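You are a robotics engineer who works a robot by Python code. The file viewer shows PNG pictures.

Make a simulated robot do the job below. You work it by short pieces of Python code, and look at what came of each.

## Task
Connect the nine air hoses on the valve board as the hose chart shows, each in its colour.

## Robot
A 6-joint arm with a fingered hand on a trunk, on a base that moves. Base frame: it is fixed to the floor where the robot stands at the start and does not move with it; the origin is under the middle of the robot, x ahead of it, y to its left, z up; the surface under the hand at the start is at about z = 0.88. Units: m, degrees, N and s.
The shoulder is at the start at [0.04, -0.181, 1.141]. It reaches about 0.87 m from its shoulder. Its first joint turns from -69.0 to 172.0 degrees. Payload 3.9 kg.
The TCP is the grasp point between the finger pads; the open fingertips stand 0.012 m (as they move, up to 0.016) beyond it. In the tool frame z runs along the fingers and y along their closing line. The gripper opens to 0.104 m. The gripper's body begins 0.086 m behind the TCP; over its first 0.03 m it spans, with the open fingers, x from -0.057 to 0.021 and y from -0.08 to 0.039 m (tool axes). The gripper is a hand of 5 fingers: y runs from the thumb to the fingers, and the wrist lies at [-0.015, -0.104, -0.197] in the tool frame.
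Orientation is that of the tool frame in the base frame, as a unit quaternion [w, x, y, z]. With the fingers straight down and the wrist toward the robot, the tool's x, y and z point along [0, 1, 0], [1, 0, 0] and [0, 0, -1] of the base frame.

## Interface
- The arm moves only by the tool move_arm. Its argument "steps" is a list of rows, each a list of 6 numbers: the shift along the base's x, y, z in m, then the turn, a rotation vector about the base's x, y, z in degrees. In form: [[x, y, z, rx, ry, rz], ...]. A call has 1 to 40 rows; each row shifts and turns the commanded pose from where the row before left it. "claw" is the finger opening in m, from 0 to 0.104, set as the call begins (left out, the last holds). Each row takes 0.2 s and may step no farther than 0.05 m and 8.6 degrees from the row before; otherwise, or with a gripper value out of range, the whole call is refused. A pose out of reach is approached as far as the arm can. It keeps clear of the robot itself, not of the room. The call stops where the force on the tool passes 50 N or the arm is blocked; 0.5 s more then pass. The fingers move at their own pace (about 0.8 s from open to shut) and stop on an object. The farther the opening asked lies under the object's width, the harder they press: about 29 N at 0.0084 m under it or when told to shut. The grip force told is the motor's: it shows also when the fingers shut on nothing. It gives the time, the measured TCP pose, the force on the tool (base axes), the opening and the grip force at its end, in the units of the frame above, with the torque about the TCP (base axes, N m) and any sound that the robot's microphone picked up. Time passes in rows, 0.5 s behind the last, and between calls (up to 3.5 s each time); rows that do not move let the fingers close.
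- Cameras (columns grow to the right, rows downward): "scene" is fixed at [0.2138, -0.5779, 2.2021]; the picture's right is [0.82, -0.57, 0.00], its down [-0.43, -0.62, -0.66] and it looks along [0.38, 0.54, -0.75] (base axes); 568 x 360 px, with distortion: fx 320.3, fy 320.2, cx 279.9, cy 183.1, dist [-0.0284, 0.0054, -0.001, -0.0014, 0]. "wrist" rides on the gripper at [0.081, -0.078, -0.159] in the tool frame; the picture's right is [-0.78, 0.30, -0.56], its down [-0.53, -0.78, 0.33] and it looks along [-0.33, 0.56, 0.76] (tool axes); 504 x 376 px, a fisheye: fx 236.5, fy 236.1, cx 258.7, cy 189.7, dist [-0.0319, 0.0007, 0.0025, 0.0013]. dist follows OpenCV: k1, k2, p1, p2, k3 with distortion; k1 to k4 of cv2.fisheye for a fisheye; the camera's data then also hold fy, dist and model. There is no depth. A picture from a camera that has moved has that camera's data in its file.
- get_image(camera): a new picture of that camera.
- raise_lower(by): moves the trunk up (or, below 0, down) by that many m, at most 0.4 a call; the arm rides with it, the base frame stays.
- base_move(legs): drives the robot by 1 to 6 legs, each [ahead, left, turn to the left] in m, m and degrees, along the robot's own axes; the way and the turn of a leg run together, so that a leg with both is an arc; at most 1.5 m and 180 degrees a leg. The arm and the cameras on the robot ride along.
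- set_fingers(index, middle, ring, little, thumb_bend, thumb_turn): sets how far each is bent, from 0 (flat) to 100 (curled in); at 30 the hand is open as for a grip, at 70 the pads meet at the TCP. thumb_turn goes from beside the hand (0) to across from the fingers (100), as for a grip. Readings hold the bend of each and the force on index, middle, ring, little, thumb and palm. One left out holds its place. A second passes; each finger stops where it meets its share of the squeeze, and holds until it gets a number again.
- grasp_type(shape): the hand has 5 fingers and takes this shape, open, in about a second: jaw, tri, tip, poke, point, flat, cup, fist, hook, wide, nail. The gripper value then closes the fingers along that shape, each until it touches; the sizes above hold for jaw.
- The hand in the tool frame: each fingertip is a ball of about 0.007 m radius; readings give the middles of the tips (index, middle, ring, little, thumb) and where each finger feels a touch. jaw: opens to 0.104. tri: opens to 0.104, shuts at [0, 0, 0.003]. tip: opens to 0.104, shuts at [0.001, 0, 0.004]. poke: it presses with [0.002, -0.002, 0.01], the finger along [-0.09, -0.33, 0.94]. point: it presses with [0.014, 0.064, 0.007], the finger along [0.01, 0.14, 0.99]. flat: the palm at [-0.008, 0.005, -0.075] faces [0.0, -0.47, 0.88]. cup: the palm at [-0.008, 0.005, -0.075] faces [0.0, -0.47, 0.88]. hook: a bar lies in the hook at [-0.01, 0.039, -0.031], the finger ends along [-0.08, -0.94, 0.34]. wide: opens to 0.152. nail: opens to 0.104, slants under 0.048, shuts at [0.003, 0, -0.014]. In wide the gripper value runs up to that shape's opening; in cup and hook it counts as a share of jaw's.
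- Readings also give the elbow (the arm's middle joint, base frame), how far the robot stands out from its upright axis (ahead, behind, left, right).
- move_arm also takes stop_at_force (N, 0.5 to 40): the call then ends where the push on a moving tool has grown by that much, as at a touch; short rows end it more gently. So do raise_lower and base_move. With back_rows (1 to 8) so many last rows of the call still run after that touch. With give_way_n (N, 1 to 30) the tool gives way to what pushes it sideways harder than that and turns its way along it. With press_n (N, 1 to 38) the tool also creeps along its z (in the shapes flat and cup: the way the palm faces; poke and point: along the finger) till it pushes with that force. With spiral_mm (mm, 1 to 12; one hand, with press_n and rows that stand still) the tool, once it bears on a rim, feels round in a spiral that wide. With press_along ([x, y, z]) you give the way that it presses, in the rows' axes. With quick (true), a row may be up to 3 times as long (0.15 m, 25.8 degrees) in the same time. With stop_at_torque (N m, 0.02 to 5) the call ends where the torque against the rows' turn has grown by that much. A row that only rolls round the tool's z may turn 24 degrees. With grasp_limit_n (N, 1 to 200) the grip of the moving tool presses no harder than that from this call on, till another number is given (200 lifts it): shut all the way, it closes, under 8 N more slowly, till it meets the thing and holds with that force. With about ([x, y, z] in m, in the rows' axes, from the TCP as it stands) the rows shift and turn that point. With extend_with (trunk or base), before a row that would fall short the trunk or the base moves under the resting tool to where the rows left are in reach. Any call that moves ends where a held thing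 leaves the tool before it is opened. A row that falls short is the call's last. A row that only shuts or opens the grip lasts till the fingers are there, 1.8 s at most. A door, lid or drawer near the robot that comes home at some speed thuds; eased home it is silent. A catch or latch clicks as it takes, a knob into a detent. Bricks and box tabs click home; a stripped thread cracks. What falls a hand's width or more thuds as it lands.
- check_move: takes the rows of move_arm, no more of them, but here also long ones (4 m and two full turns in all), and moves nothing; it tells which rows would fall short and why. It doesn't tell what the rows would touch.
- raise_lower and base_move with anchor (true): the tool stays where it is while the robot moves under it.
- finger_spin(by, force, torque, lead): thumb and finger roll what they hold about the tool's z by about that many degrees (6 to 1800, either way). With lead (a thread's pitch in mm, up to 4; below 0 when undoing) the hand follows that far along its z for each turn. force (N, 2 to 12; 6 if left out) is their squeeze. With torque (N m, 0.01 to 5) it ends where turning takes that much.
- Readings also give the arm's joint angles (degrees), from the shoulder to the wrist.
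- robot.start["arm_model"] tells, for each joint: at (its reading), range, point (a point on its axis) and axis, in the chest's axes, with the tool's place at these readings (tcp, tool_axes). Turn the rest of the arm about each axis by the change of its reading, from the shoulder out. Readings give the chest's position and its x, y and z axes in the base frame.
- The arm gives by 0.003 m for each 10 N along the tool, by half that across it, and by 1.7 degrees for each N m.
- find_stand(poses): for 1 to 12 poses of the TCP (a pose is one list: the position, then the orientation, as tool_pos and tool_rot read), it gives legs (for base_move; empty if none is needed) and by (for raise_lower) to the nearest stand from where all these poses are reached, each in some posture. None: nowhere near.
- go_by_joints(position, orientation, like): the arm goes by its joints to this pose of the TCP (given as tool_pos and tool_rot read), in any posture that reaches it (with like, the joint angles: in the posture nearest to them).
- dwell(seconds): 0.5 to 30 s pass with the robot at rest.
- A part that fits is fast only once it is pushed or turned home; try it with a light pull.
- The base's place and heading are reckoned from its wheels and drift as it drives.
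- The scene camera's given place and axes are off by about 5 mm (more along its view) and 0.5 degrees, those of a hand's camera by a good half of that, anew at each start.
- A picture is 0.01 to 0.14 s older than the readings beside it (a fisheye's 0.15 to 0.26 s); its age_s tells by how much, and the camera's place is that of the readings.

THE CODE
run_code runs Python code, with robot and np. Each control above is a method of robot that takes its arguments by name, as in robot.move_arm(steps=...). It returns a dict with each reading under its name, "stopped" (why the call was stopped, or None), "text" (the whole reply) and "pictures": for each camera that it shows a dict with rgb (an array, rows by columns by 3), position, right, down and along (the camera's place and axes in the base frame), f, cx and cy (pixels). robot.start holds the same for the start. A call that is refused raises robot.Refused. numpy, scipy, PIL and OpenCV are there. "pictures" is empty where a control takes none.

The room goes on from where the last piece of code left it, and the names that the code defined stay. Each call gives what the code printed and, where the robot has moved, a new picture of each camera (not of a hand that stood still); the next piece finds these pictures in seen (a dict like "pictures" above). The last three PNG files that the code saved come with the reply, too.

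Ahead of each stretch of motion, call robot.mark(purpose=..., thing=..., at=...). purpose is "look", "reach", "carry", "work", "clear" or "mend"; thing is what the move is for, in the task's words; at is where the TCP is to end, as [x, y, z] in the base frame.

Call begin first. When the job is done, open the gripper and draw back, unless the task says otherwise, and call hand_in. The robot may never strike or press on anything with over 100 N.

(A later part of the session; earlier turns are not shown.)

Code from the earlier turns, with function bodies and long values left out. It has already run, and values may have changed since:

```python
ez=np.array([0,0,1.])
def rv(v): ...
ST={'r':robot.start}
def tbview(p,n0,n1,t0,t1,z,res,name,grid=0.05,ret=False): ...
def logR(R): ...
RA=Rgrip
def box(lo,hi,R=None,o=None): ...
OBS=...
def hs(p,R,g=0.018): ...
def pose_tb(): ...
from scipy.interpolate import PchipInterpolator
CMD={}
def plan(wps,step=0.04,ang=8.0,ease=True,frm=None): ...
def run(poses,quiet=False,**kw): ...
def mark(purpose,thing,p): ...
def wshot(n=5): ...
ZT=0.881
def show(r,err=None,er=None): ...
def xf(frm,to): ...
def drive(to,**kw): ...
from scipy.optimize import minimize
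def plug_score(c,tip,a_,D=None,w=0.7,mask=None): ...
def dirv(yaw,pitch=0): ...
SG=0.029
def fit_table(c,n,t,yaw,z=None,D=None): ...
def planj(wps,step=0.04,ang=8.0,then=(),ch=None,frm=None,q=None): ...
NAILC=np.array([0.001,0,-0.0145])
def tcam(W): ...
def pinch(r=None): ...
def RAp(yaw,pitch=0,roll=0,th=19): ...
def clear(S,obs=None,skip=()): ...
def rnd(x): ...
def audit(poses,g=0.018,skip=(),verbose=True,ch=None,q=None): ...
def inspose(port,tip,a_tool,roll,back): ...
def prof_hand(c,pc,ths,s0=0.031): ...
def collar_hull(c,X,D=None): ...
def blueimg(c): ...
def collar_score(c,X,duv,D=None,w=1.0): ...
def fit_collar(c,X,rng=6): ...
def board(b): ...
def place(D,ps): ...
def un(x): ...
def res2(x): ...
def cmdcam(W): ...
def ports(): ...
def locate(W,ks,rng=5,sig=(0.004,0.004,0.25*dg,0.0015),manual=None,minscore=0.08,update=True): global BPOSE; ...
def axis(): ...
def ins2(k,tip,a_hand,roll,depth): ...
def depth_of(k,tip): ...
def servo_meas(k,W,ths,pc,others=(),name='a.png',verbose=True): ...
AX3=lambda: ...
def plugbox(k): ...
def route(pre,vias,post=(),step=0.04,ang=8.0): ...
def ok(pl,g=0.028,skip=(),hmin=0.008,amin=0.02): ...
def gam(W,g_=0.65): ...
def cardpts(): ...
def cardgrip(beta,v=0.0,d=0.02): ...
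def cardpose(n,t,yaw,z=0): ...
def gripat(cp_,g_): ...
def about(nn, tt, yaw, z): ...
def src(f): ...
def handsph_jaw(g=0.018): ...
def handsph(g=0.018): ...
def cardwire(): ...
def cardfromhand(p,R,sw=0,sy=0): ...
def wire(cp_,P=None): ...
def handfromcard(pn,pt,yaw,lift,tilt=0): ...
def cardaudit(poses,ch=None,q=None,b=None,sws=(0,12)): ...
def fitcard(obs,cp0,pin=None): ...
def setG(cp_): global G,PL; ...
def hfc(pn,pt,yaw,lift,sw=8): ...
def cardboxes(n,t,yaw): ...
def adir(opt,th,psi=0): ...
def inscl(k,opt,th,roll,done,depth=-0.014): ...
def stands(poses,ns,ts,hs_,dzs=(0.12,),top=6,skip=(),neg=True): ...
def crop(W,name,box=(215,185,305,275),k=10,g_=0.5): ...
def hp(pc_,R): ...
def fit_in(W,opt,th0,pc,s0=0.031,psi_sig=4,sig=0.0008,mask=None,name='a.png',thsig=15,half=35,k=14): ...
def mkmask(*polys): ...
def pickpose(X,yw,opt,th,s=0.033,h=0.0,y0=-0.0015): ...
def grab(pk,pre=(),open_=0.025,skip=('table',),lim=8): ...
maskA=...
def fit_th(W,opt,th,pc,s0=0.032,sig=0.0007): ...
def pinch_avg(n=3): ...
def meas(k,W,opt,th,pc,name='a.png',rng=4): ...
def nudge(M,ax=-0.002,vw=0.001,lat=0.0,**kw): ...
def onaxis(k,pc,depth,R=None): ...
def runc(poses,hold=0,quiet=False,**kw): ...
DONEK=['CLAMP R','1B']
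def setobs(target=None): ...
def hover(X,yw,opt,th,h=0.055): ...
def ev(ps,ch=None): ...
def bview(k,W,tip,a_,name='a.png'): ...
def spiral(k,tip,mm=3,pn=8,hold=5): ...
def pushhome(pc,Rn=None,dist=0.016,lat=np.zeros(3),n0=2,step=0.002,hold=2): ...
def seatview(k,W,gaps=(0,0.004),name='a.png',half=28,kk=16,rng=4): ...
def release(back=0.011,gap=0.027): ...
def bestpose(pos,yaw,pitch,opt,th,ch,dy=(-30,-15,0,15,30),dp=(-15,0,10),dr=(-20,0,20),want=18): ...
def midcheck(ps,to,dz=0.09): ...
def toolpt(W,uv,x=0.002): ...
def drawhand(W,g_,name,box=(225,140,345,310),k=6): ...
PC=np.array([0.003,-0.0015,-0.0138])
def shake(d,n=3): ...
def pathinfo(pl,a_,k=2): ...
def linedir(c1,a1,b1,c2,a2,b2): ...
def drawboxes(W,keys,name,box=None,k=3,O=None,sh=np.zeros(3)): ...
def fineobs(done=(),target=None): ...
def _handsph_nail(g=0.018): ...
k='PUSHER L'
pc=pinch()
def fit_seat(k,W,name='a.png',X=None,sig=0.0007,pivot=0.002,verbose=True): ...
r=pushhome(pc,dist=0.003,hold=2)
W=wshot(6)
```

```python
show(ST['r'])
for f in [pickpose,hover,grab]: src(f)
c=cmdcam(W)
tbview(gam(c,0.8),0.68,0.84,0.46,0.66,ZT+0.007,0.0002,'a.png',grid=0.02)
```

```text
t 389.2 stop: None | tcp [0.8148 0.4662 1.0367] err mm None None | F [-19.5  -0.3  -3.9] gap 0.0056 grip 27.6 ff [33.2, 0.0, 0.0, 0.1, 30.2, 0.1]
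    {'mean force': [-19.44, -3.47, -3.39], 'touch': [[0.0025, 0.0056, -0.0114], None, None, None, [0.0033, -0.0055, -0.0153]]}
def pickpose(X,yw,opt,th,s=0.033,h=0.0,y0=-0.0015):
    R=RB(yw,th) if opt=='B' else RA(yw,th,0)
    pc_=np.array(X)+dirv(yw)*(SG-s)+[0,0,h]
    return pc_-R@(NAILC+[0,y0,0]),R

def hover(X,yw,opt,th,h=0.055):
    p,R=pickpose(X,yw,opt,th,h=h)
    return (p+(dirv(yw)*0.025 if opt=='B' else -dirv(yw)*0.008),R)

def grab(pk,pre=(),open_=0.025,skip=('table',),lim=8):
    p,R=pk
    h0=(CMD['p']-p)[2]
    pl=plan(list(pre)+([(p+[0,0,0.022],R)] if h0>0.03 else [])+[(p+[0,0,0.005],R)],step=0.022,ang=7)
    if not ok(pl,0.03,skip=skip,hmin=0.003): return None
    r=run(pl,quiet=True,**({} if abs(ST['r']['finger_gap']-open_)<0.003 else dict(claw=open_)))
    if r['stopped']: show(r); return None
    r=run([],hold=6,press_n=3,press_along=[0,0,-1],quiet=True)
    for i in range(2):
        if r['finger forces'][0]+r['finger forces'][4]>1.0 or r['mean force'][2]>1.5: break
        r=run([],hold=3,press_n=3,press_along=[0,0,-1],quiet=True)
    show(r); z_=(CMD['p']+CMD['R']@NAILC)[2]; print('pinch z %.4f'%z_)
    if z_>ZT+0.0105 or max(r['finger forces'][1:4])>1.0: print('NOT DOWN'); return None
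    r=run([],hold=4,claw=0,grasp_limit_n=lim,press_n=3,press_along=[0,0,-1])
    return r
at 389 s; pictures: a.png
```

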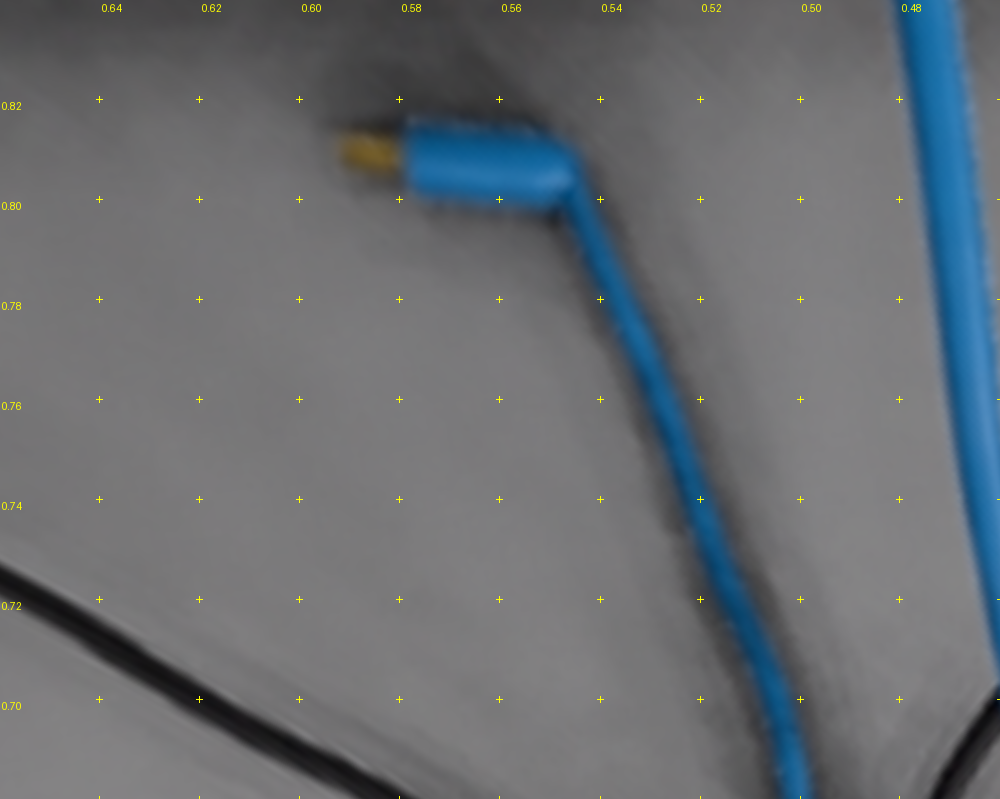

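```python
W['cmd']=W['meas']; c=cmdcam(W)
tbview(gam(c,0.8),0.42,0.86,0.15,0.80,ZT+0.004,0.0005,'a.png',grid=0.05)
X,yw,sc=fit_table(c,0.802,0.563,86); print(X,yw,sc,SG)
for th in (19,):
    p,R=pickpose(X,yw,'A',th); print(clear(hs(p,R,0.025),skip=('table',)))
print(OBS.keys())
```

```text
[0.79916449 0.56322224 0.888     ] 84.86835903343234 3600.2498556503556 0.029
(-0.012748582159785625, 'valves', 3)
dict_keys(['table', 'board', 'chart', 'wallB', 'wallL', 'cups', 'plate', 'bars', 'orange', 'knobs', 'cardface', 'cardfoot', 'cardrib', 'sp3', 'sp4', 'sp1', 'sp2', 'cardrib2', 'fit 1B', 'plug 1B', 'hose 1B', 'fit 1A', 'fit 2B', 'fit 2A', 'fit 3B', 'fit 3A', 'fit 4B', 'fit 4A', 'fit P', 'fit AIR', 'fit CLAMP L', 'cap CLAMP L', 'fit CLAMP R', 'plug CLAMP R', 'hose CLAMP R', 'cap CLAMP R', 'cap PUSHER L', 'fit PUSHER R', 'plug PUSHER R', 'hose PUSHER R', 'cap PUSHER R', 'fit STOP R', 'cap STOP R', 'fit STOP L', 'cap STOP L', 'fit GATE R', 'cap GATE R', 'fit GATE L', 'cap GATE L', 'valves', 'sol', 'reg', 'gauge', 'tube CLAMP', 'tube PUSHER', 'tube STOP', 'tube GATE'])
at 389 s; pictures: a.png
```

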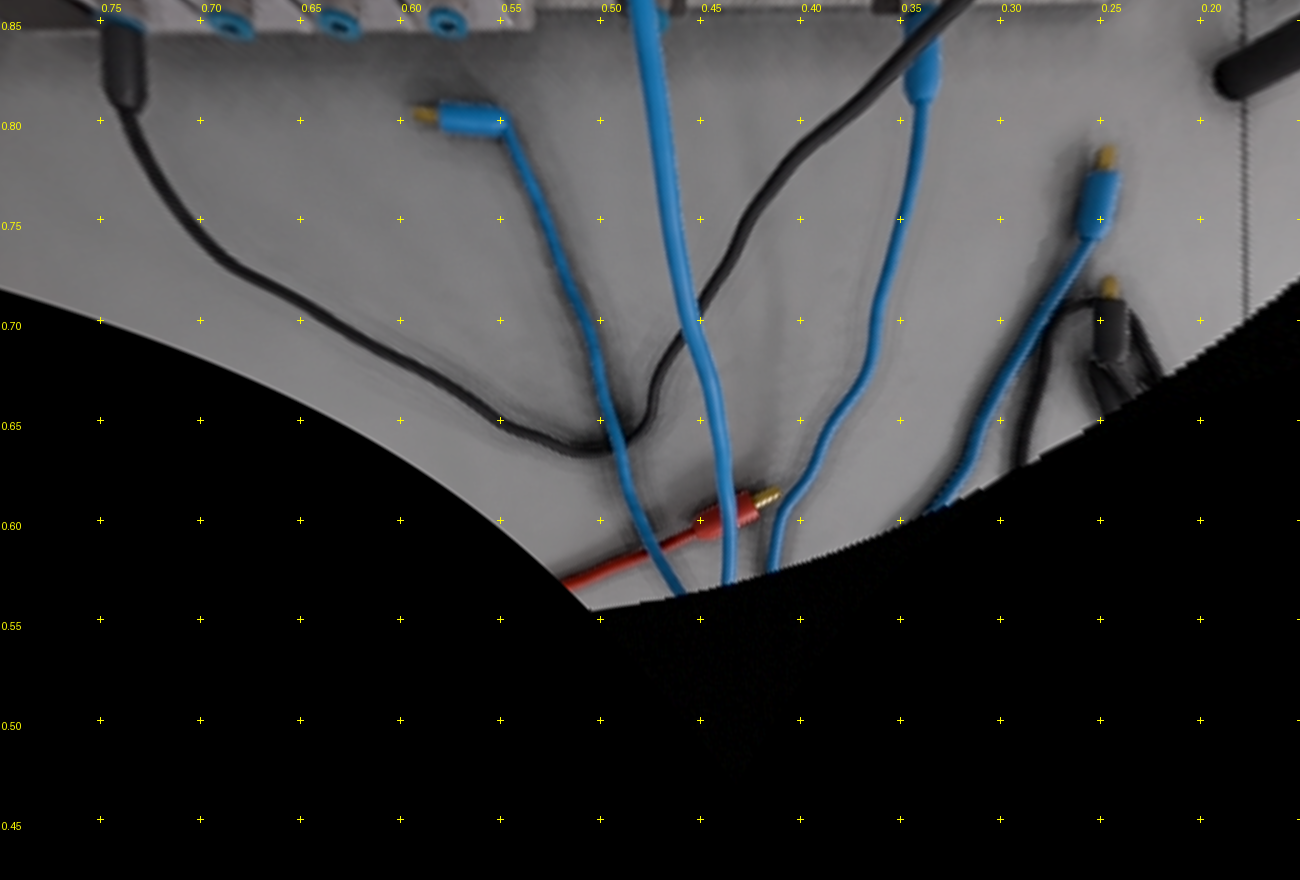

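```python
DONEK.append('PUSHER L'); setobs()
Xh=np.array([0.760,0.531,ZT+0.007]); ywh=20
pkh=pickpose(Xh,ywh,'A',19,s=SG); hv=(pkh[0]+[-0.005,0.005,0.05],pkh[1])
ev([pkh,hv]); print(clear(hs(*pkh,0.025),skip=('table',)))
p0=CMD['p']-axis()*0.011; R0=CMD['R']
pre=[(p0-R0[:,2]*0.025-axis()*0.008,R0),(p0-R0[:,2]*0.05-axis()*0.05,R0)]
sv=dict(CMD); CMD['p']=p0
mid=hp([0.70,0.56,1.04],RA(110,10,0))
ev([mid])
pl=route(pre,[hv]); print(ok(pl,0.027,skip=('plug PUSHER L','fit PUSHER L'))); pathinfo(pl,adir('A',19))
pl=route(pre,[hp([0.70,0.555,1.02],RA(50,19,0)),hv]); print(ok(pl,0.027,skip=('plug PUSHER L','fit PUSHER L'))); pathinfo(pl,adir('A',19))
CMD.update(sv)
```

```text
31 ([24, 19, 63, -21, -74, 103], (0.089, 'hose PUSHER L', 6)) (-0.0, 'table', 0)
32 ([24, 21, 73, -19, -83, 99], (0.111, 'gauge', 6)) (0.03, 'hose PUSHER L', 3)
(0.03638318369011984, 'fit CLAMP L', 2)
39 ([6, 59, 104, 55, -65, 25], (0.157, 'hose PUSHER L', 6)) (0.038, 'hose PUSHER L', 10)
rows 26 ikerr 0.000 jump 13 margin (18, 2, [26, 47, 96, 43, -97, -69]) arm (0.092, 'chart', 6, 0) hand (-0.014, 'hose PUSHER L', 14, 17) end [24, 21, 73, -19, -83, 99]
NOT OK ['every row is in reach']
False
[0.788 0.481 1.062] yaw -154 pitch -39 | [0.729 0.495 1.083] yaw -157 pitch -39 | [0.728 0.494 1.068] yaw -175 pitch -40 | [0.727 0.495 1.052] yaw 167 pitch -40 | [0.727 0.497 1.037] yaw 149 pitch -39 | [0.728 0.502 1.022] yaw 131 pitch -37 | [0.73  0.507 1.008] yaw 114 pitch -35 | [0.733 0.512 0.994] yaw 97 pitch -32 | [0.738 0.518 0.98 ] yaw 80 pitch -28 | [0.742 0.523 0.968] yaw 64 pitch -23 | [0.748 0.527 0.957] yaw 50 pitch -17 | [0.753 0.532 0.947] yaw 36 pitch -10 | [0.756 0.536 0.939] yaw 23 pitch -2 | [0.757 0.537 0.938] yaw 20 pitch 0 | 
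rows 26 ikerr 0.000 jump 13 margin (18, 3, [23, 48, 98, 43, -97, -58]) arm (0.092, 'chart', 6, 0) hand (0.014, 'hose PUSHER L', 3, 23) end [24, 21, 73, -19, -83, 99]
True
[0.787 0.481 1.062] yaw -154 pitch -39 | [0.723 0.497 1.082] yaw -157 pitch -39 | [0.7   0.503 1.055] yaw -176 pitch -37 | [0.681 0.51  1.036] yaw 166 pitch -34 | [0.667 0.518 1.022] yaw 148 pitch -32 | [0.66  0.526 1.011] yaw 131 pitch -30 | [0.659 0.534 1.005] yaw 114 pitch -27 | [0.663 0.541 1.002] yaw 97 pitch -23 | [0.673 0.546 1.003] yaw 81 pitch -18 | [0.685 0.551 1.009] yaw 66 pitch -11 | [0.697 0.555 1.018] yaw 53 pitch -2 | [0.722 0.544 1.006] yaw 39 pitch 3 | [0.752 0.534 0.952] yaw 23 pitch 1 | [0.757 0.537 0.938] yaw 20 pitch 0 |
at 389 s; pictures: scene, wrist
```

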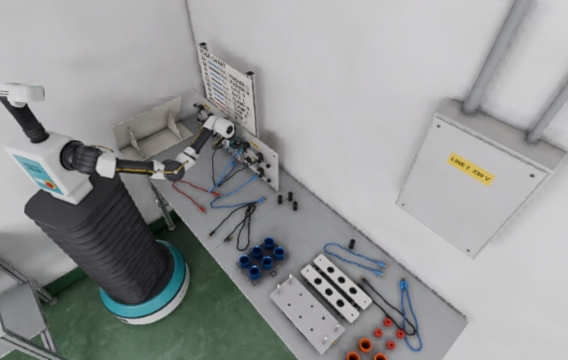

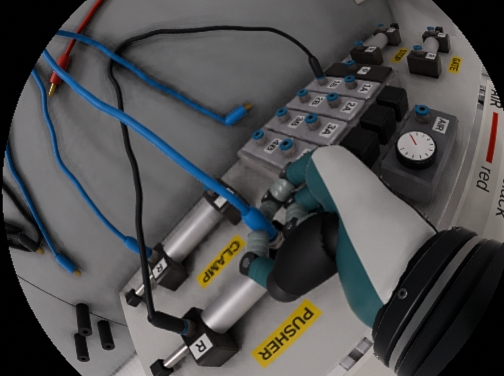

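```python
def addhose(name,pts,r=0.004):
    pts=np.array(pts); s=np.r_[0,np.cumsum(np.linalg.norm(np.diff(pts,axis=0),axis=1))]; f=PchipInterpolator(s,pts)
    for i,u in enumerate(np.arange(0,s[-1],0.012)):
        X_=f(u); OBS['hose %s%d'%(name,i)]=box(X_-r,X_+r)
addhose('bp',[(0.755,0.47,1.04),(0.69,0.463,1.0),(0.64,0.457,0.95),(0.59,0.45,0.90)])
CMD['p']=p0
pre=[(p0-R0[:,2]*0.025-axis()*0.008,R0),(p0-R0[:,2]*0.05-axis()*0.045+[0,0.01,0],R0)]
pl=route(pre,[hp([0.725,0.565,1.03],RA(65,19,0)),hv]); good=ok(pl,0.027,skip=('plug PUSHER L','fit PUSHER L')); pathinfo(pl,adir('A',19))
CMD.update(sv)
if good:
    mark('clear','blue hose plug in PUSHER L',pre[0][0]); release()
    mark('reach','blue hose near its free plug',hv[0])
    pl=route(pre,[hp([0.725,0.565,1.03],RA(65,19,0)),hv]); r=run(pl,hold=3)
    W=wshot(5); c=locate(W,['2B','3B','4B','2A','3A','4A','1A','CLAMP L'],update=False)
    tbview(gam(c,0.8),0.66,0.84,0.46,0.66,ZT+0.004,0.0002,'a.png',grid=0.02)
```

```text
rows 26 ikerr 0.000 jump 12 margin (17, 2, [28, 45, 96, 41, -98, -68]) arm (0.092, 'chart', 6, 0) hand (-0.007, 'hose bp4', 14, 23) end [24, 21, 73, -19, -83, 99]
NOT OK ['every row is in reach']
[0.787 0.48  1.062] yaw -154 pitch -39 | [0.73  0.508 1.081] yaw -158 pitch -40 | [0.716 0.52  1.05 ] yaw -177 pitch -40 | [0.705 0.532 1.031] yaw 163 pitch -39 | [0.698 0.543 1.019] yaw 144 pitch -35 | [0.695 0.552 1.012] yaw 127 pitch -30 | [0.697 0.56  1.011] yaw 111 pitch -24 | [0.703 0.565 1.013] yaw 96 pitch -17 | [0.712 0.567 1.019] yaw 82 pitch -10 | [0.722 0.566 1.027] yaw 69 pitch -2 | [0.738 0.554 1.022] yaw 54 pitch 3 | [0.755 0.534 0.989] yaw 38 pitch 3 | [0.757 0.534 0.947] yaw 23 pitch 1 | [0.757 0.537 0.938] yaw 20 pitch 0 |
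at 389 s; pictures: scene, wrist
```

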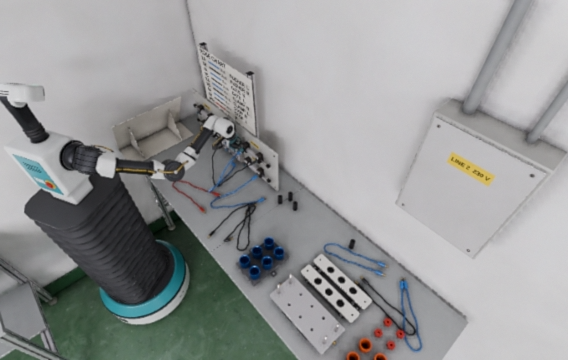

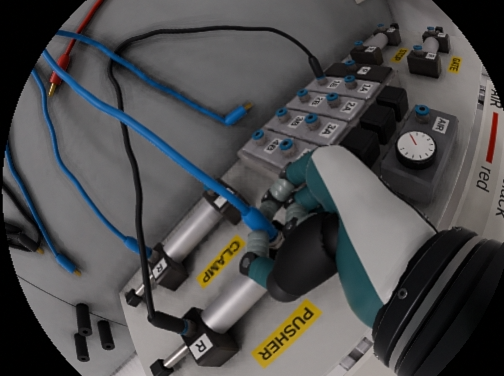

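```python
for ywh in (10,0,-5):
    pkh=pickpose(Xh,ywh,'A',19,s=SG); hv=(pkh[0]+[-0.005,0.008,0.05],pkh[1])
    print(ywh,rnd(clear(hs(*pkh,0.025),skip=('table',))),rnd(clear(hs(*hv,0.025),skip=('table',))),rnd(clear(hs(pkh[0]+[-0.06,0.035,0],pkh[1],0.01),skip=('table',))))
ywh=3; pkh=pickpose(Xh,ywh,'A',19,s=SG); hv=(pkh[0]+[-0.005,0.008,0.05],pkh[1])
CMD['p']=p0
via=hp([0.725,0.58,1.03],RA(55,19,0))
pl=route(pre,[via,hv]); good=ok(pl,0.027,skip=('plug PUSHER L','fit PUSHER L'),hmin=0.004); pathinfo(pl,adir('A',19))
CMD.update(sv)
if good:
    mark('clear','blue hose plug in PUSHER L',pre[0][0]); release()
    mark('reach','blue hose near its free plug',hv[0])
    pl=route(pre,[via,hv]); r=run(pl,hold=3)
    W=wshot(5); c=locate(W,['2B','3B','4B','2A','3A','4A','1A','CLAMP L'],update=False)
    tbview(gam(c,0.8),0.66,0.84,0.46,0.66,ZT+0.004,0.0002,'a.png',grid=0.02)
```

```text
10 (0.027, 'gauge', 20) (0.024, 'hose bp4', 15) (0.057, 'hose bp10', 15)
0 (0.016, 'gauge', 20) (0.009, 'gauge', 20) (0.063, 'hose bp11', 15)
-5 (0.012, 'gauge', 20) (0.002, 'gauge', 20) (0.061, 'fit AIR', 20)
rows 28 ikerr 0.000 jump 12 margin (17, 2, [28, 45, 96, 41, -98, -68]) arm (0.085, 'gauge', 6, 27) hand (0.013, 'gauge', 20, 27) end [31, 17, 62, -26, -90, 113]
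[0.787 0.481 1.062] yaw -154 pitch -39 | [0.73  0.508 1.081] yaw -158 pitch -39 | [0.718 0.519 1.057] yaw -177 pitch -40 | [0.709 0.529 1.042] yaw 163 pitch -39 | [0.703 0.54  1.031] yaw 144 pitch -36 | [0.701 0.55  1.024] yaw 127 pitch -32 | [0.702 0.559 1.021] yaw 110 pitch -27 | [0.707 0.567 1.02 ] yaw 94 pitch -21 | [0.713 0.573 1.022] yaw 80 pitch -14 | [0.72  0.578 1.026] yaw 66 pitch -6 | [0.728 0.578 1.028] yaw 52 pitch 1 | [0.743 0.564 1.012] yaw 37 pitch 4 | [0.756 0.545 0.979] yaw 21 pitch 3 | [0.758 0.539 0.944] yaw 6 pitch 0 | [0.757 0.539 0.938] yaw 3 pitch -0 | 
t 391.4 stop: None | tcp [0.8134 0.4678 1.0384] err mm [2.6 1.7 2. ] [0. 0. 0.] | F [-0.6 -0.7 -0.5] gap 0.0287 grip 0.1 ff [0.0, 0.0, 0.0, 0.0, 0.0, 0.0]
    {'mean force': [-0.34, -1.3, -0.75]}
t 397.8 stop: None | tcp [0.7589 0.5385 0.9242] err mm [0.  0.8 0.2] [-0.   0.3 -0. ] | F [-0.3 -0.1  0.4] gap 0.0272 grip 0.0 ff [0.0, 0.0, 0.2, 0.0, 0.1, 0.0]
    {'mean force': [0.35, 0.0, -0.08]}
board [ 0.8116  0.6427  0.3233 -0.0019] shift mm [-0.2 -1.1 -1.3] res px {'2B': 0.4, '3B': 0.1, '4B': 0.3, '2A': 0.1, '3A': 0.4, '4A': 0.1, 'CLAMP L': 0.3}
at 398 s; pictures: scene, wrist, a.png
```

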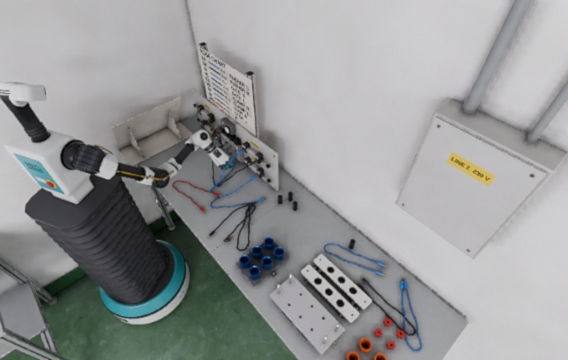

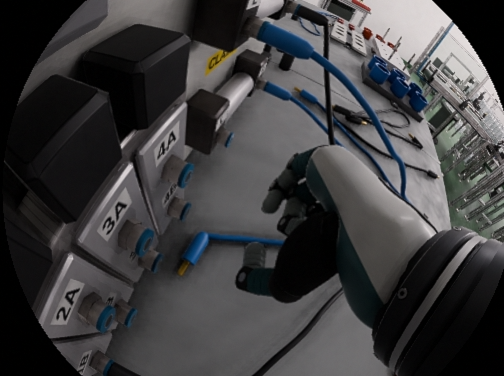

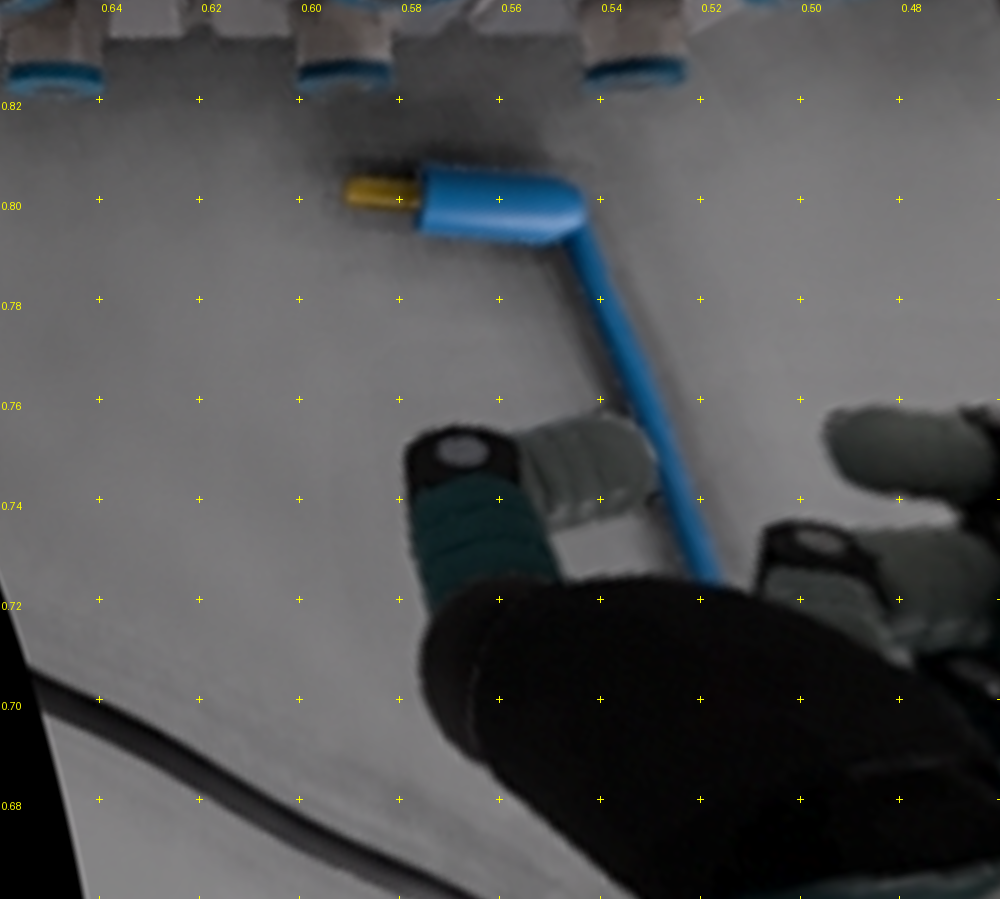

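```python
Xh=np.array([0.760,0.532,ZT+0.007]); pkh=pickpose(Xh,8,'A',19,s=SG)
mark('reach','blue hose near its free plug',pkh[0])
r=grab(pkh,open_=0.027,lim=6)
if r is not None:
    d=np.array([-0.065,0.03,0]); R1=rv([0,0,10])@CMD['R']; c0=CMD['p']+CMD['R']@NAILC
    e=(c0+d+[0,0,0.003]-R1@NAILC,R1)
    mark('carry','blue hose drawn clear of the valves',e[0])
    pl=plan([(CMD['p']+d*0.2+[0,0,0.003],CMD['R']),e],step=0.02); print(ok(pl,0.01,skip=('table',),hmin=0.003))
    r=run(pl,hold=3)
    W=wshot(5); c=cmdcam(W); tbview(gam(c,0.8),0.66,0.84,0.48,0.68,ZT+0.007,0.0002,'a.png',grid=0.02)
```

```text
rows 4 ikerr 0.000 jump 3 margin (27, 0, [30, 17, 63, -26, -88, 112]) arm (0.084, 'gauge', 6, 0) hand (0.013, 'gauge', 20, 0) end [28, 17, 58, -25, -81, 113]
t 401.9 stop: None | tcp [0.7652 0.5324 0.8737] err mm None None | F [0.1 0.4 2.5] gap 0.027 grip 0.2 ff [0.7, 0.0, 0.0, 0.0, 1.8, 0.0]
    {'mean force': [-0.04, 0.03, 1.95], 'touch': [[-0.0018, 0.0162, -0.0085], None, None, None, [-0.0024, -0.0236, -0.0081]]}
pinch z 0.8878
t 403.3 stop: None | tcp [0.765  0.532  0.8741] err mm [-0.3 -0.5  0.4] [-0.1 -0.  -0. ] | F [-1.  -0.3  5.1] gap 0.0022 grip 0.1 ff [1.1, 0.0, 0.1, 0.0, 3.6, 0.1]
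    {'mean force': [0.14, 0.04, 3.12], 'touch': [[-0.0023, 0.009, -0.0071], None, None, None, [-0.0018, -0.0059, -0.0075]]}
rows 5 ikerr 0.000 jump 6 margin (24, 4, [14, 15, 80, -25, -85, 105]) arm (0.092, 'hose 1B', 7, 0) hand (0.029, 'gauge', 20, 0) end [14, 15, 80, -25, -85, 105]
True
t 405.5 stop: None | tcp [0.6998 0.5617 0.8756] err mm [-0.1 -0.9 -1.5] [-0.2  0.2  0.1] | F [ 0.4  0.8 -0.1] gap 0.0 grip 2.7 ff [0.0, 0.0, 0.0, 0.0, 0.0, 0.0]
    {'mean force': [0.69, 0.14, 0.02]}
at 406 s; pictures: scene, wrist, a.png
```

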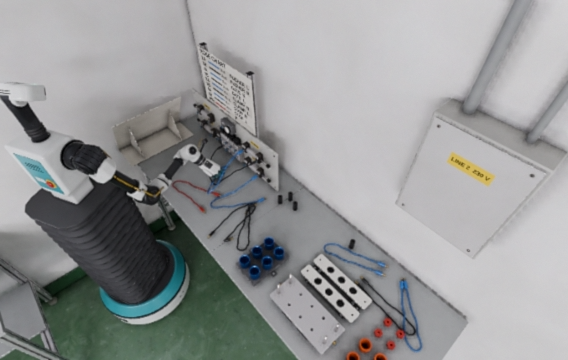

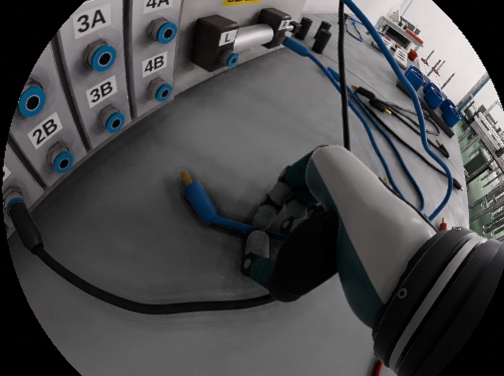

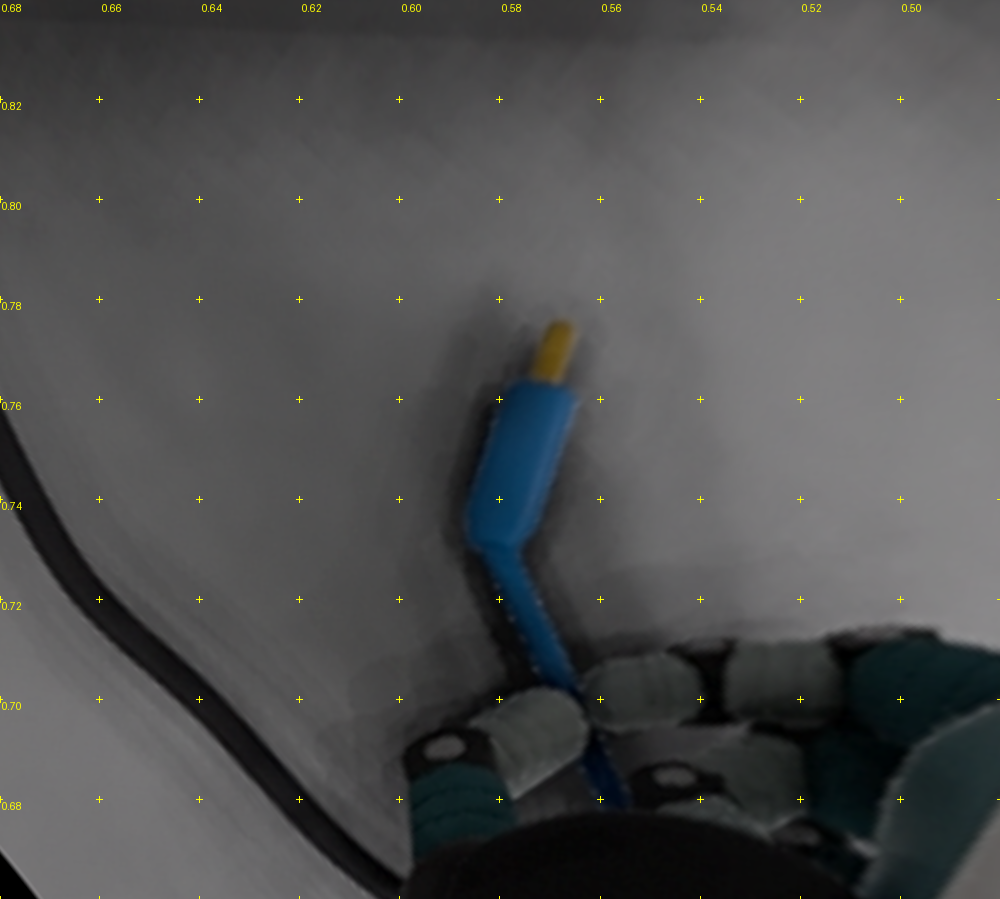

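```python
X,yw,sc=fit_table(c,0.748,0.574,-17); print(X,yw,sc)
print(handsph(0.02)[18:].round(3))
for dy in (0,8,14):
  for th in (19,23):
    p,R=pickpose(X,yw+dy,'A',th); print(dy,th,rnd(clear(hs(p,R,0.025),skip=('table',))),rnd(clear(hs(p+[-0.004,0,0.02],R,0.025),skip=('table',))))
print([(roll,rnd(inscl('1A','A',19,roll,DONEK,depth=-0.018))) for roll in (20,30,40,50,60)])
ev([ins2('1A',NAILC,adir('A',19),roll,-0.018) for roll in (30,40,50)])
```

```text
[0.74707791 0.576636   0.888     ] -17.508382073558312 5566.821997006255
[[-0.015 -0.06  -0.14   0.04 ]
 [-0.015 -0.104 -0.197  0.052]
 [ 0.083 -0.082 -0.168  0.022]]
0 19 (0.014, 'fit AIR', 20) (0.002, 'fit AIR', 20)
0 23 (0.019, 'fit AIR', 20) (0.013, 'fit AIR', 20)
8 19 (0.02, 'fit AIR', 20) (0.012, 'fit AIR', 20)
8 23 (0.027, 'fit AIR', 20) (0.023, 'fit AIR', 20)
14 19 (0.025, 'fit AIR', 20) (0.019, 'fit AIR', 20)
14 23 (0.034, 'fit AIR', 20) (0.031, 'fit AIR', 20)
[(20, (0.012, 'fit 2A', 1)), (30, (0.013, 'fit 2A', 2)), (40, (0.013, 'fit 2A', 2)), (50, (0.008, 'reg', 20)), (60, (-0.006, 'reg', 20))]
21 ([46, 12, 59, -5, -94, 121], (0.066, 'gauge', 6)) (0.01, 'fit 1A', 4)
21 ([43, 16, 64, 8, -93, 123], (0.057, 'gauge', 6)) (0.01, 'fit 1A', 4)
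23 ([40, 20, 68, 21, -91, 125], (0.048, 'gauge', 6)) (0.008, 'reg', 20)
at 406 s; pictures: none, as the robot has not moved
```

```python
pk=pickpose(X,yw+6,'A',20.5)
pk=(pk[0]+(dirv(yw)-dirv(yw+6))*(SG-0.033),pk[1])
mark('reach','free plug of the PUSHER L blue hose',pk[0])
r=run([],hold=1,claw=0.026,quiet=True)
Rm=rv(0.5*np.degrees(logR(pk[1]@CMD['R'].T)))@CMD['R']
r=grab(pk,pre=[(CMD['p']+[0.006,0.003,0.012],rv(0.15*np.degrees(logR(pk[1]@CMD['R'].T)))@CMD['R']),(pk[0]+[-0.016,0.003,0.016],pk[1])],open_=0.026)
if r is not None:
    mark('carry','blue hose plug to port 1A',ins2('1A',NAILC,adir('A',19),40,-0.035)[0])
    r=run(plan([(CMD['p']+[-0.008,0,0.025],CMD['R'])],step=0.009),hold=3,claw=0,grasp_limit_n=15)
    print(r['fingertips'][0],r['fingertips'][4]); W=wshot(5); pc=pinch(); tip,a_=fit_in(W,'A',20,pc,s0=0.033,mask=maskA,thsig=5)
```

```text
rows 7 ikerr 0.000 jump 7 margin (20, 4, [32, 10, 57, -33, -95, 128]) arm (0.067, 'fit AIR', 6, 6) hand (0.017, 'fit AIR', 20, 6) end [37, 10, 46, -33, -90, 132]
t 411.0 stop: None | tcp [0.748  0.5749 0.8824] err mm None None | F [-1.1  0.6  3.2] gap 0.0258 grip 0.1 ff [0.0, 0.0, 0.0, 0.0, 3.5, 0.0]
    {'mean force': [-1.98, 0.21, 5.15], 'touch': [None, None, None, None, [0.0057, -0.0158, -0.0073]]}
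pinch z 0.8963
NOT DOWN
at 411 s; pictures: scene, wrist
```

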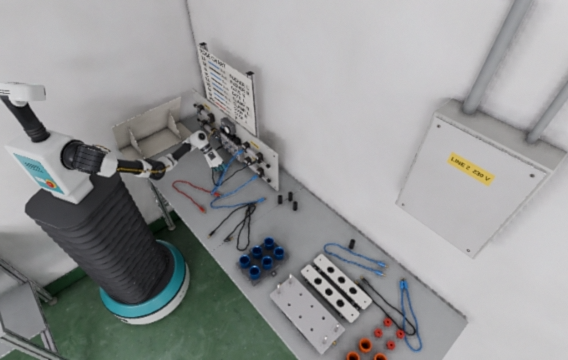

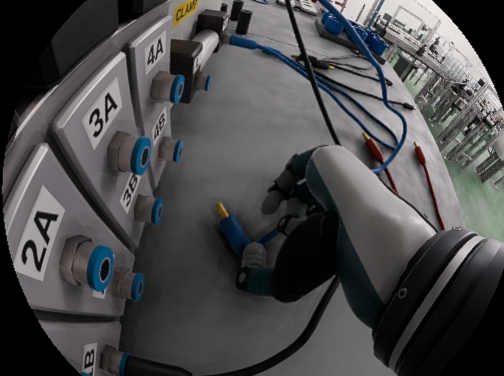

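```python
W=wshot(5); c=cmdcam(W); tbview(gam(c,0.7),0.68,0.84,0.48,0.68,ZT+0.007,0.0002,'a.png',grid=0.02)
print([(CMD['p']+CMD['R']@np.array(f)).round(4) for f in ST['r']['fingertips']])
```

```text
[array([0.741 , 0.5553, 0.8947]), array([0.7241, 0.584 , 0.9242]), array([0.7072, 0.5908, 0.9248]), array([0.6955, 0.5931, 0.9284]), array([0.7495, 0.5977, 0.8969])]
at 412 s; pictures: a.png
```

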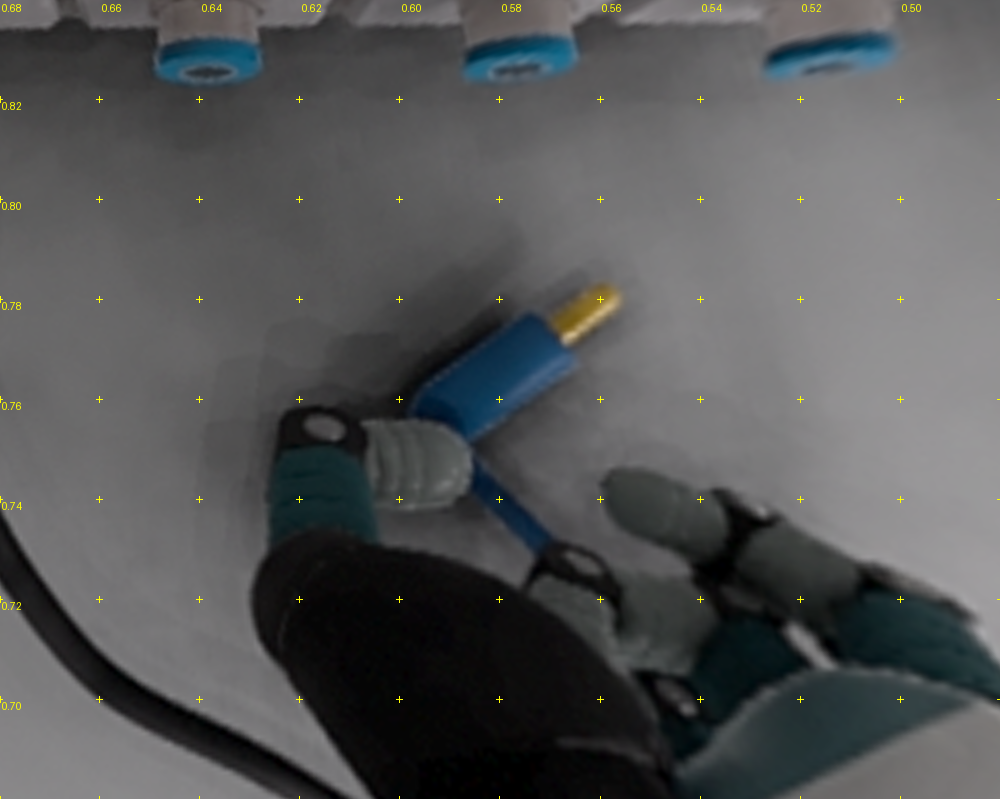

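```python
fi=np.array(ST['r']['fingertips'][0])+[0,0.0065,0.001]; print(fi)
def ipose(n,t,z,yaw,th=21): R=RA(yaw,th,0); return np.array([n,t,z])-R@fi,R
wp=[ipose(0.747,0.553,ZT+0.014,-8,22),ipose(0.757,0.559,ZT+0.0085,-2,22),ipose(0.771,0.570,ZT+0.0085,9),ipose(0.779,0.586,ZT+0.0085,18,20)]
pl=plan(wp,step=0.012,ang=6); good=ok(pl,0.04,skip=('table',),hmin=0.005)
if good:
    mark('mend','turn the blue plug straight on the bench',wp[-1][0])
    r=run([],hold=1,claw=0.038,quiet=True); r=run(pl,hold=3); print(r['fingertips'][0])
    W=wshot(5); c=cmdcam(W); tbview(gam(c,0.7),0.68,0.84,0.50,0.70,ZT+0.007,0.0002,'a.png',grid=0.02)
```

```text
[ 0.0016  0.027  -0.0116]
rows 6 ikerr 0.000 jump 5 margin (24, 5, [31, 10, 56, -31, -75, 108]) arm (0.072, 'fit AIR', 6, 0) hand (0.016, 'fit AIR', 20, 0) end [31, 10, 56, -31, -75, 108]
t 414.5 stop: None | tcp [0.7727 0.6129 0.8784] err mm [-0.3  0.5  0.3] [-0.3 -0.1 -0.1] | F [ 0.4  0.2 -1. ] gap 0.0373 grip 0.1 ff [0.1, 0.1, 0.0, 0.1, 0.0, 0.0]
    {'mean force': [0.22, 0.01, -0.1]}
[0.0011, 0.0262, -0.0133]
at 415 s; pictures: scene, wrist, a.png
```

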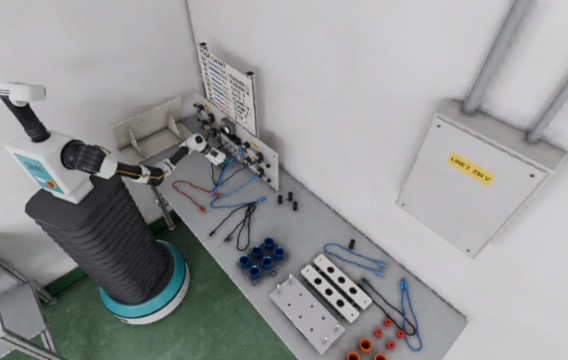

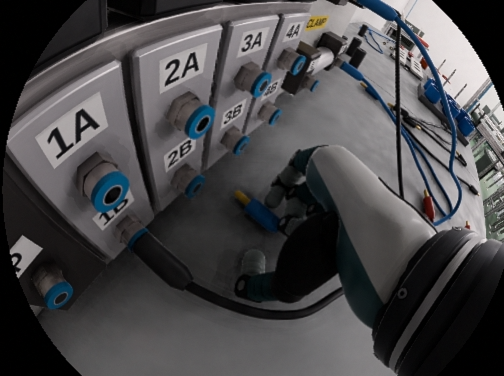

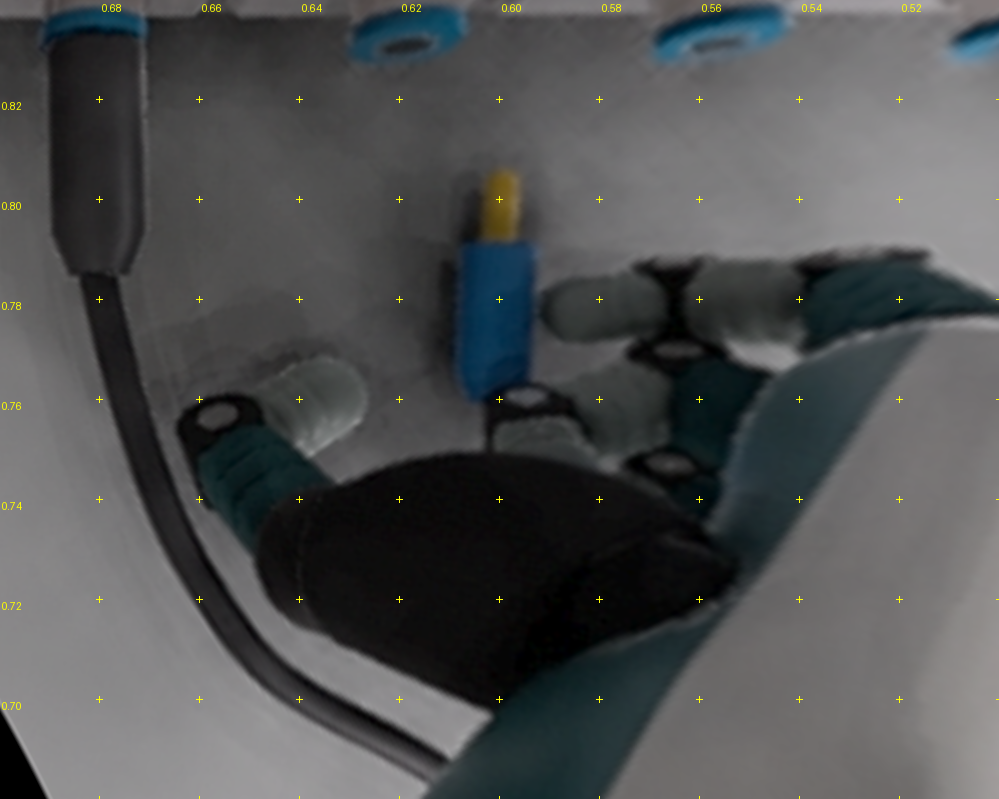

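```python
X,yw,sc=fit_table(c,0.777,0.601,-2); print(X,yw,sc)
pk=pickpose(X,yw+5,'A',20.5); pk=(pk[0]+(dirv(yw)-dirv(yw+5))*(SG-0.033),pk[1])
pl=plan([(pk[0]+[0,0,0.002],pk[1])],step=0.008,ang=6); good=ok(pl,0.03,skip=('table',),hmin=0.005)
if good:
    mark('reach','free plug of the PUSHER L blue hose',pk[0])
    r=run(pl,hold=3,claw=0.022)
    W=wshot(4); c=cmdcam(W); X2,yw2,sc=fit_table(c,X[0],X[1],yw); print(X2,yw2,sc)
    tbview(gam(c,0.7),0.72,0.84,0.54,0.66,ZT+0.007,0.0002,'a.png',grid=0.02)
```

```text
[0.77722269 0.60132853 0.888     ] -2.87380330564251 5476.811945536953
rows 4 ikerr 0.000 jump 5 margin (25, 0, [32, 10, 53, -32, -76, 111]) arm (0.063, 'fit AIR', 6, 3) hand (0.014, 'sol', 20, 3) end [39, 9, 42, -35, -80, 124]
t 416.0 stop: None | tcp [0.7781 0.6001 0.8755] err mm [ 0.6 -0.  -0.6] [-0.3  0.1  0.2] | F [1.  0.2 0.4] gap 0.0222 grip 0.0 ff [0.0, 0.1, 0.0, 0.1, 0.0, 0.1]
    {'mean force': [0.47, -0.22, 0.09]}
[0.77705429 0.60163606 0.888     ] -1.485131988032176 6049.950564452741
at 416 s; pictures: scene, wrist, a.png
```

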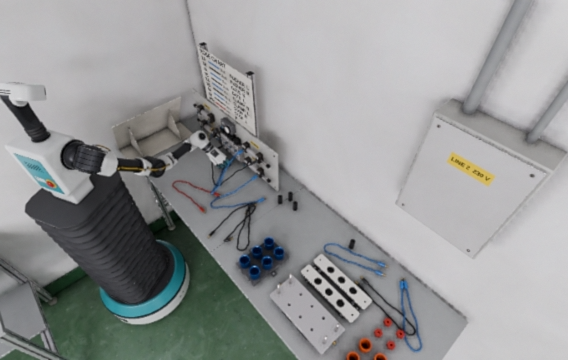

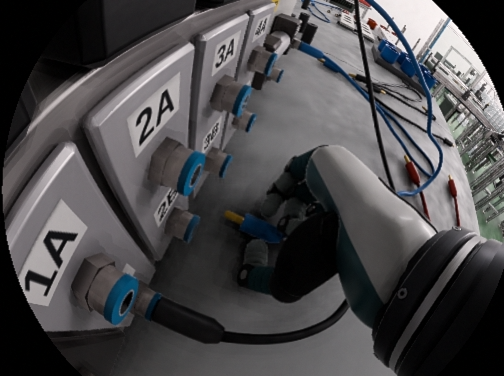

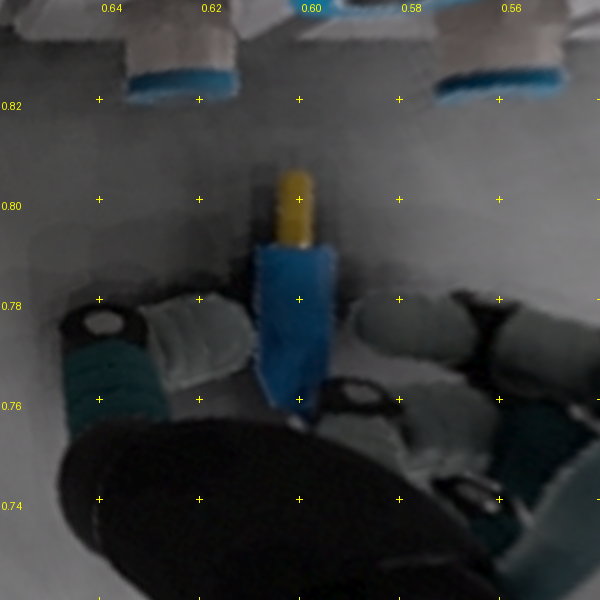

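```python
def close_on(lim=8):
    r=run([],hold=4,press_n=3,press_along=[0,0,-1],quiet=True)
    for i in range(2):
        if r['finger forces'][0]+r['finger forces'][4]>1.0 or r['mean force'][2]>1.5: break
        r=run([],hold=3,press_n=3,press_along=[0,0,-1],quiet=True)
    show(r); z_=(CMD['p']+CMD['R']@NAILC)[2]; print('pinch z %.4f'%z_)
    if z_>ZT+0.0105 or max(r['finger forces'][1:4])>1.0: print('NOT DOWN'); return None
    return run([],hold=4,claw=0,grasp_limit_n=lim,press_n=3,press_along=[0,0,-1])
k='1A'; setobs(k); addhose('bp',[(0.755,0.47,1.04),(0.69,0.463,1.0),(0.64,0.457,0.95),(0.59,0.45,0.90)])
r=close_on()
if r is not None:
    a0=adir('A',19.5); tip0=PC+a0*0.033; e=ins2(k,tip0,a0,38,-0.009)
    mark('carry','blue hose plug to port 1A',e[0])
    r=run(plan([(CMD['p']+[-0.008,0,0.02],CMD['R'])],step=0.009),claw=0,grasp_limit_n=15)
    if r['finger_gap']>0.004:
        pl=plan([hp([0.752,0.63,0.955],RAp(2,0,18,20)),hp([0.755,0.675,0.985],RAp(0,0,34,19.5)),e],step=0.025)
        if ok(pl,0.012,hmin=0.006):
            r=run(pl,hold=3); print(r['fingertips'][0],r['fingertips'][4]); W=wshot(5); pc=pinch(); M=meas(k,W,'A',19,pc)
```

```text
t 417.0 stop: None | tcp [0.7786 0.6015 0.8745] err mm None None | F [-1.4  1.3  2.7] gap 0.022 grip 0.0 ff [0.0, 0.1, 0.0, 0.0, 3.0, 0.1]
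    {'mean force': [-0.27, 0.42, 1.05], 'touch': [None, None, None, None, [-0.0021, -0.0203, -0.0069]]}
pinch z 0.8884
t 419.2 stop: None | tcp [0.7785 0.6015 0.8739] err mm [-0.1  0.  -0.6] [0. 0. 0.] | F [0.9 0.  4.4] gap 0.0076 grip 7.6 ff [9.8, 0.0, 0.0, 0.0, 10.2, 0.1]
    {'mean force': [0.14, -0.42, 2.95], 'touch': [[0.0027, 0.0058, -0.0127], None, None, None, [0.0022, -0.0089, -0.0141]]}
t 420.4 stop: None | tcp [0.7703 0.6015 0.8906] err mm [-0.2  0.  -3.3] [-0.1  0.1 -0. ] | F [ 0.3  0.1 -0.6] gap 0.0074 grip 6.3 ff [7.0, 0.0, 0.1, 0.0, 7.0, 0.0]
    {'touch': [[0.0037, 0.0053, -0.0124], None, None, None, [0.003, -0.0086, -0.0147]]}
rows 7 ikerr 0.000 jump 8 margin (15, 4, [35, 14, 77, -2, -100, 122]) arm (0.077, 'fit AIR', 6, 0) hand (0.014, 'fit AIR', 20, 0) end [38, 15, 74, 6, -98, 124]
t 422.8 stop: None | tcp [0.7712 0.6924 0.976 ] err mm [-0.2 -1.3  0.1] [ 0.3  0.2 -0.2] | F [-0.3 -0.7  1.1] gap 0.0062 grip 7.1 ff [7.6, 0.0, 0.0, 0.0, 7.6, 0.0]
    {'mean force': [0.02, 0.05, -0.42], 'touch': [[0.0033, 0.0053, -0.0131], None, None, None, [0.0024, -0.0085, -0.0151]]}
[0.0026, 0.0092, -0.0128] [0.0019, -0.013, -0.0142]
  th 19 psi -4.4 off [ 0.7 -0.5] s 30.6 score 6823 tip [31.4 -4.4 -3.5]
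  collar 0.23 shift [2.5 1.1 0.5] | tip-mouth ax -14.3 lat 1.2 view -0.9 l [-0.    0.97  0.23] v [-0.    0.23 -0.97] plug dir [0.997 0.057 0.053]
at 423 s; pictures: scene, wrist, a.png
```

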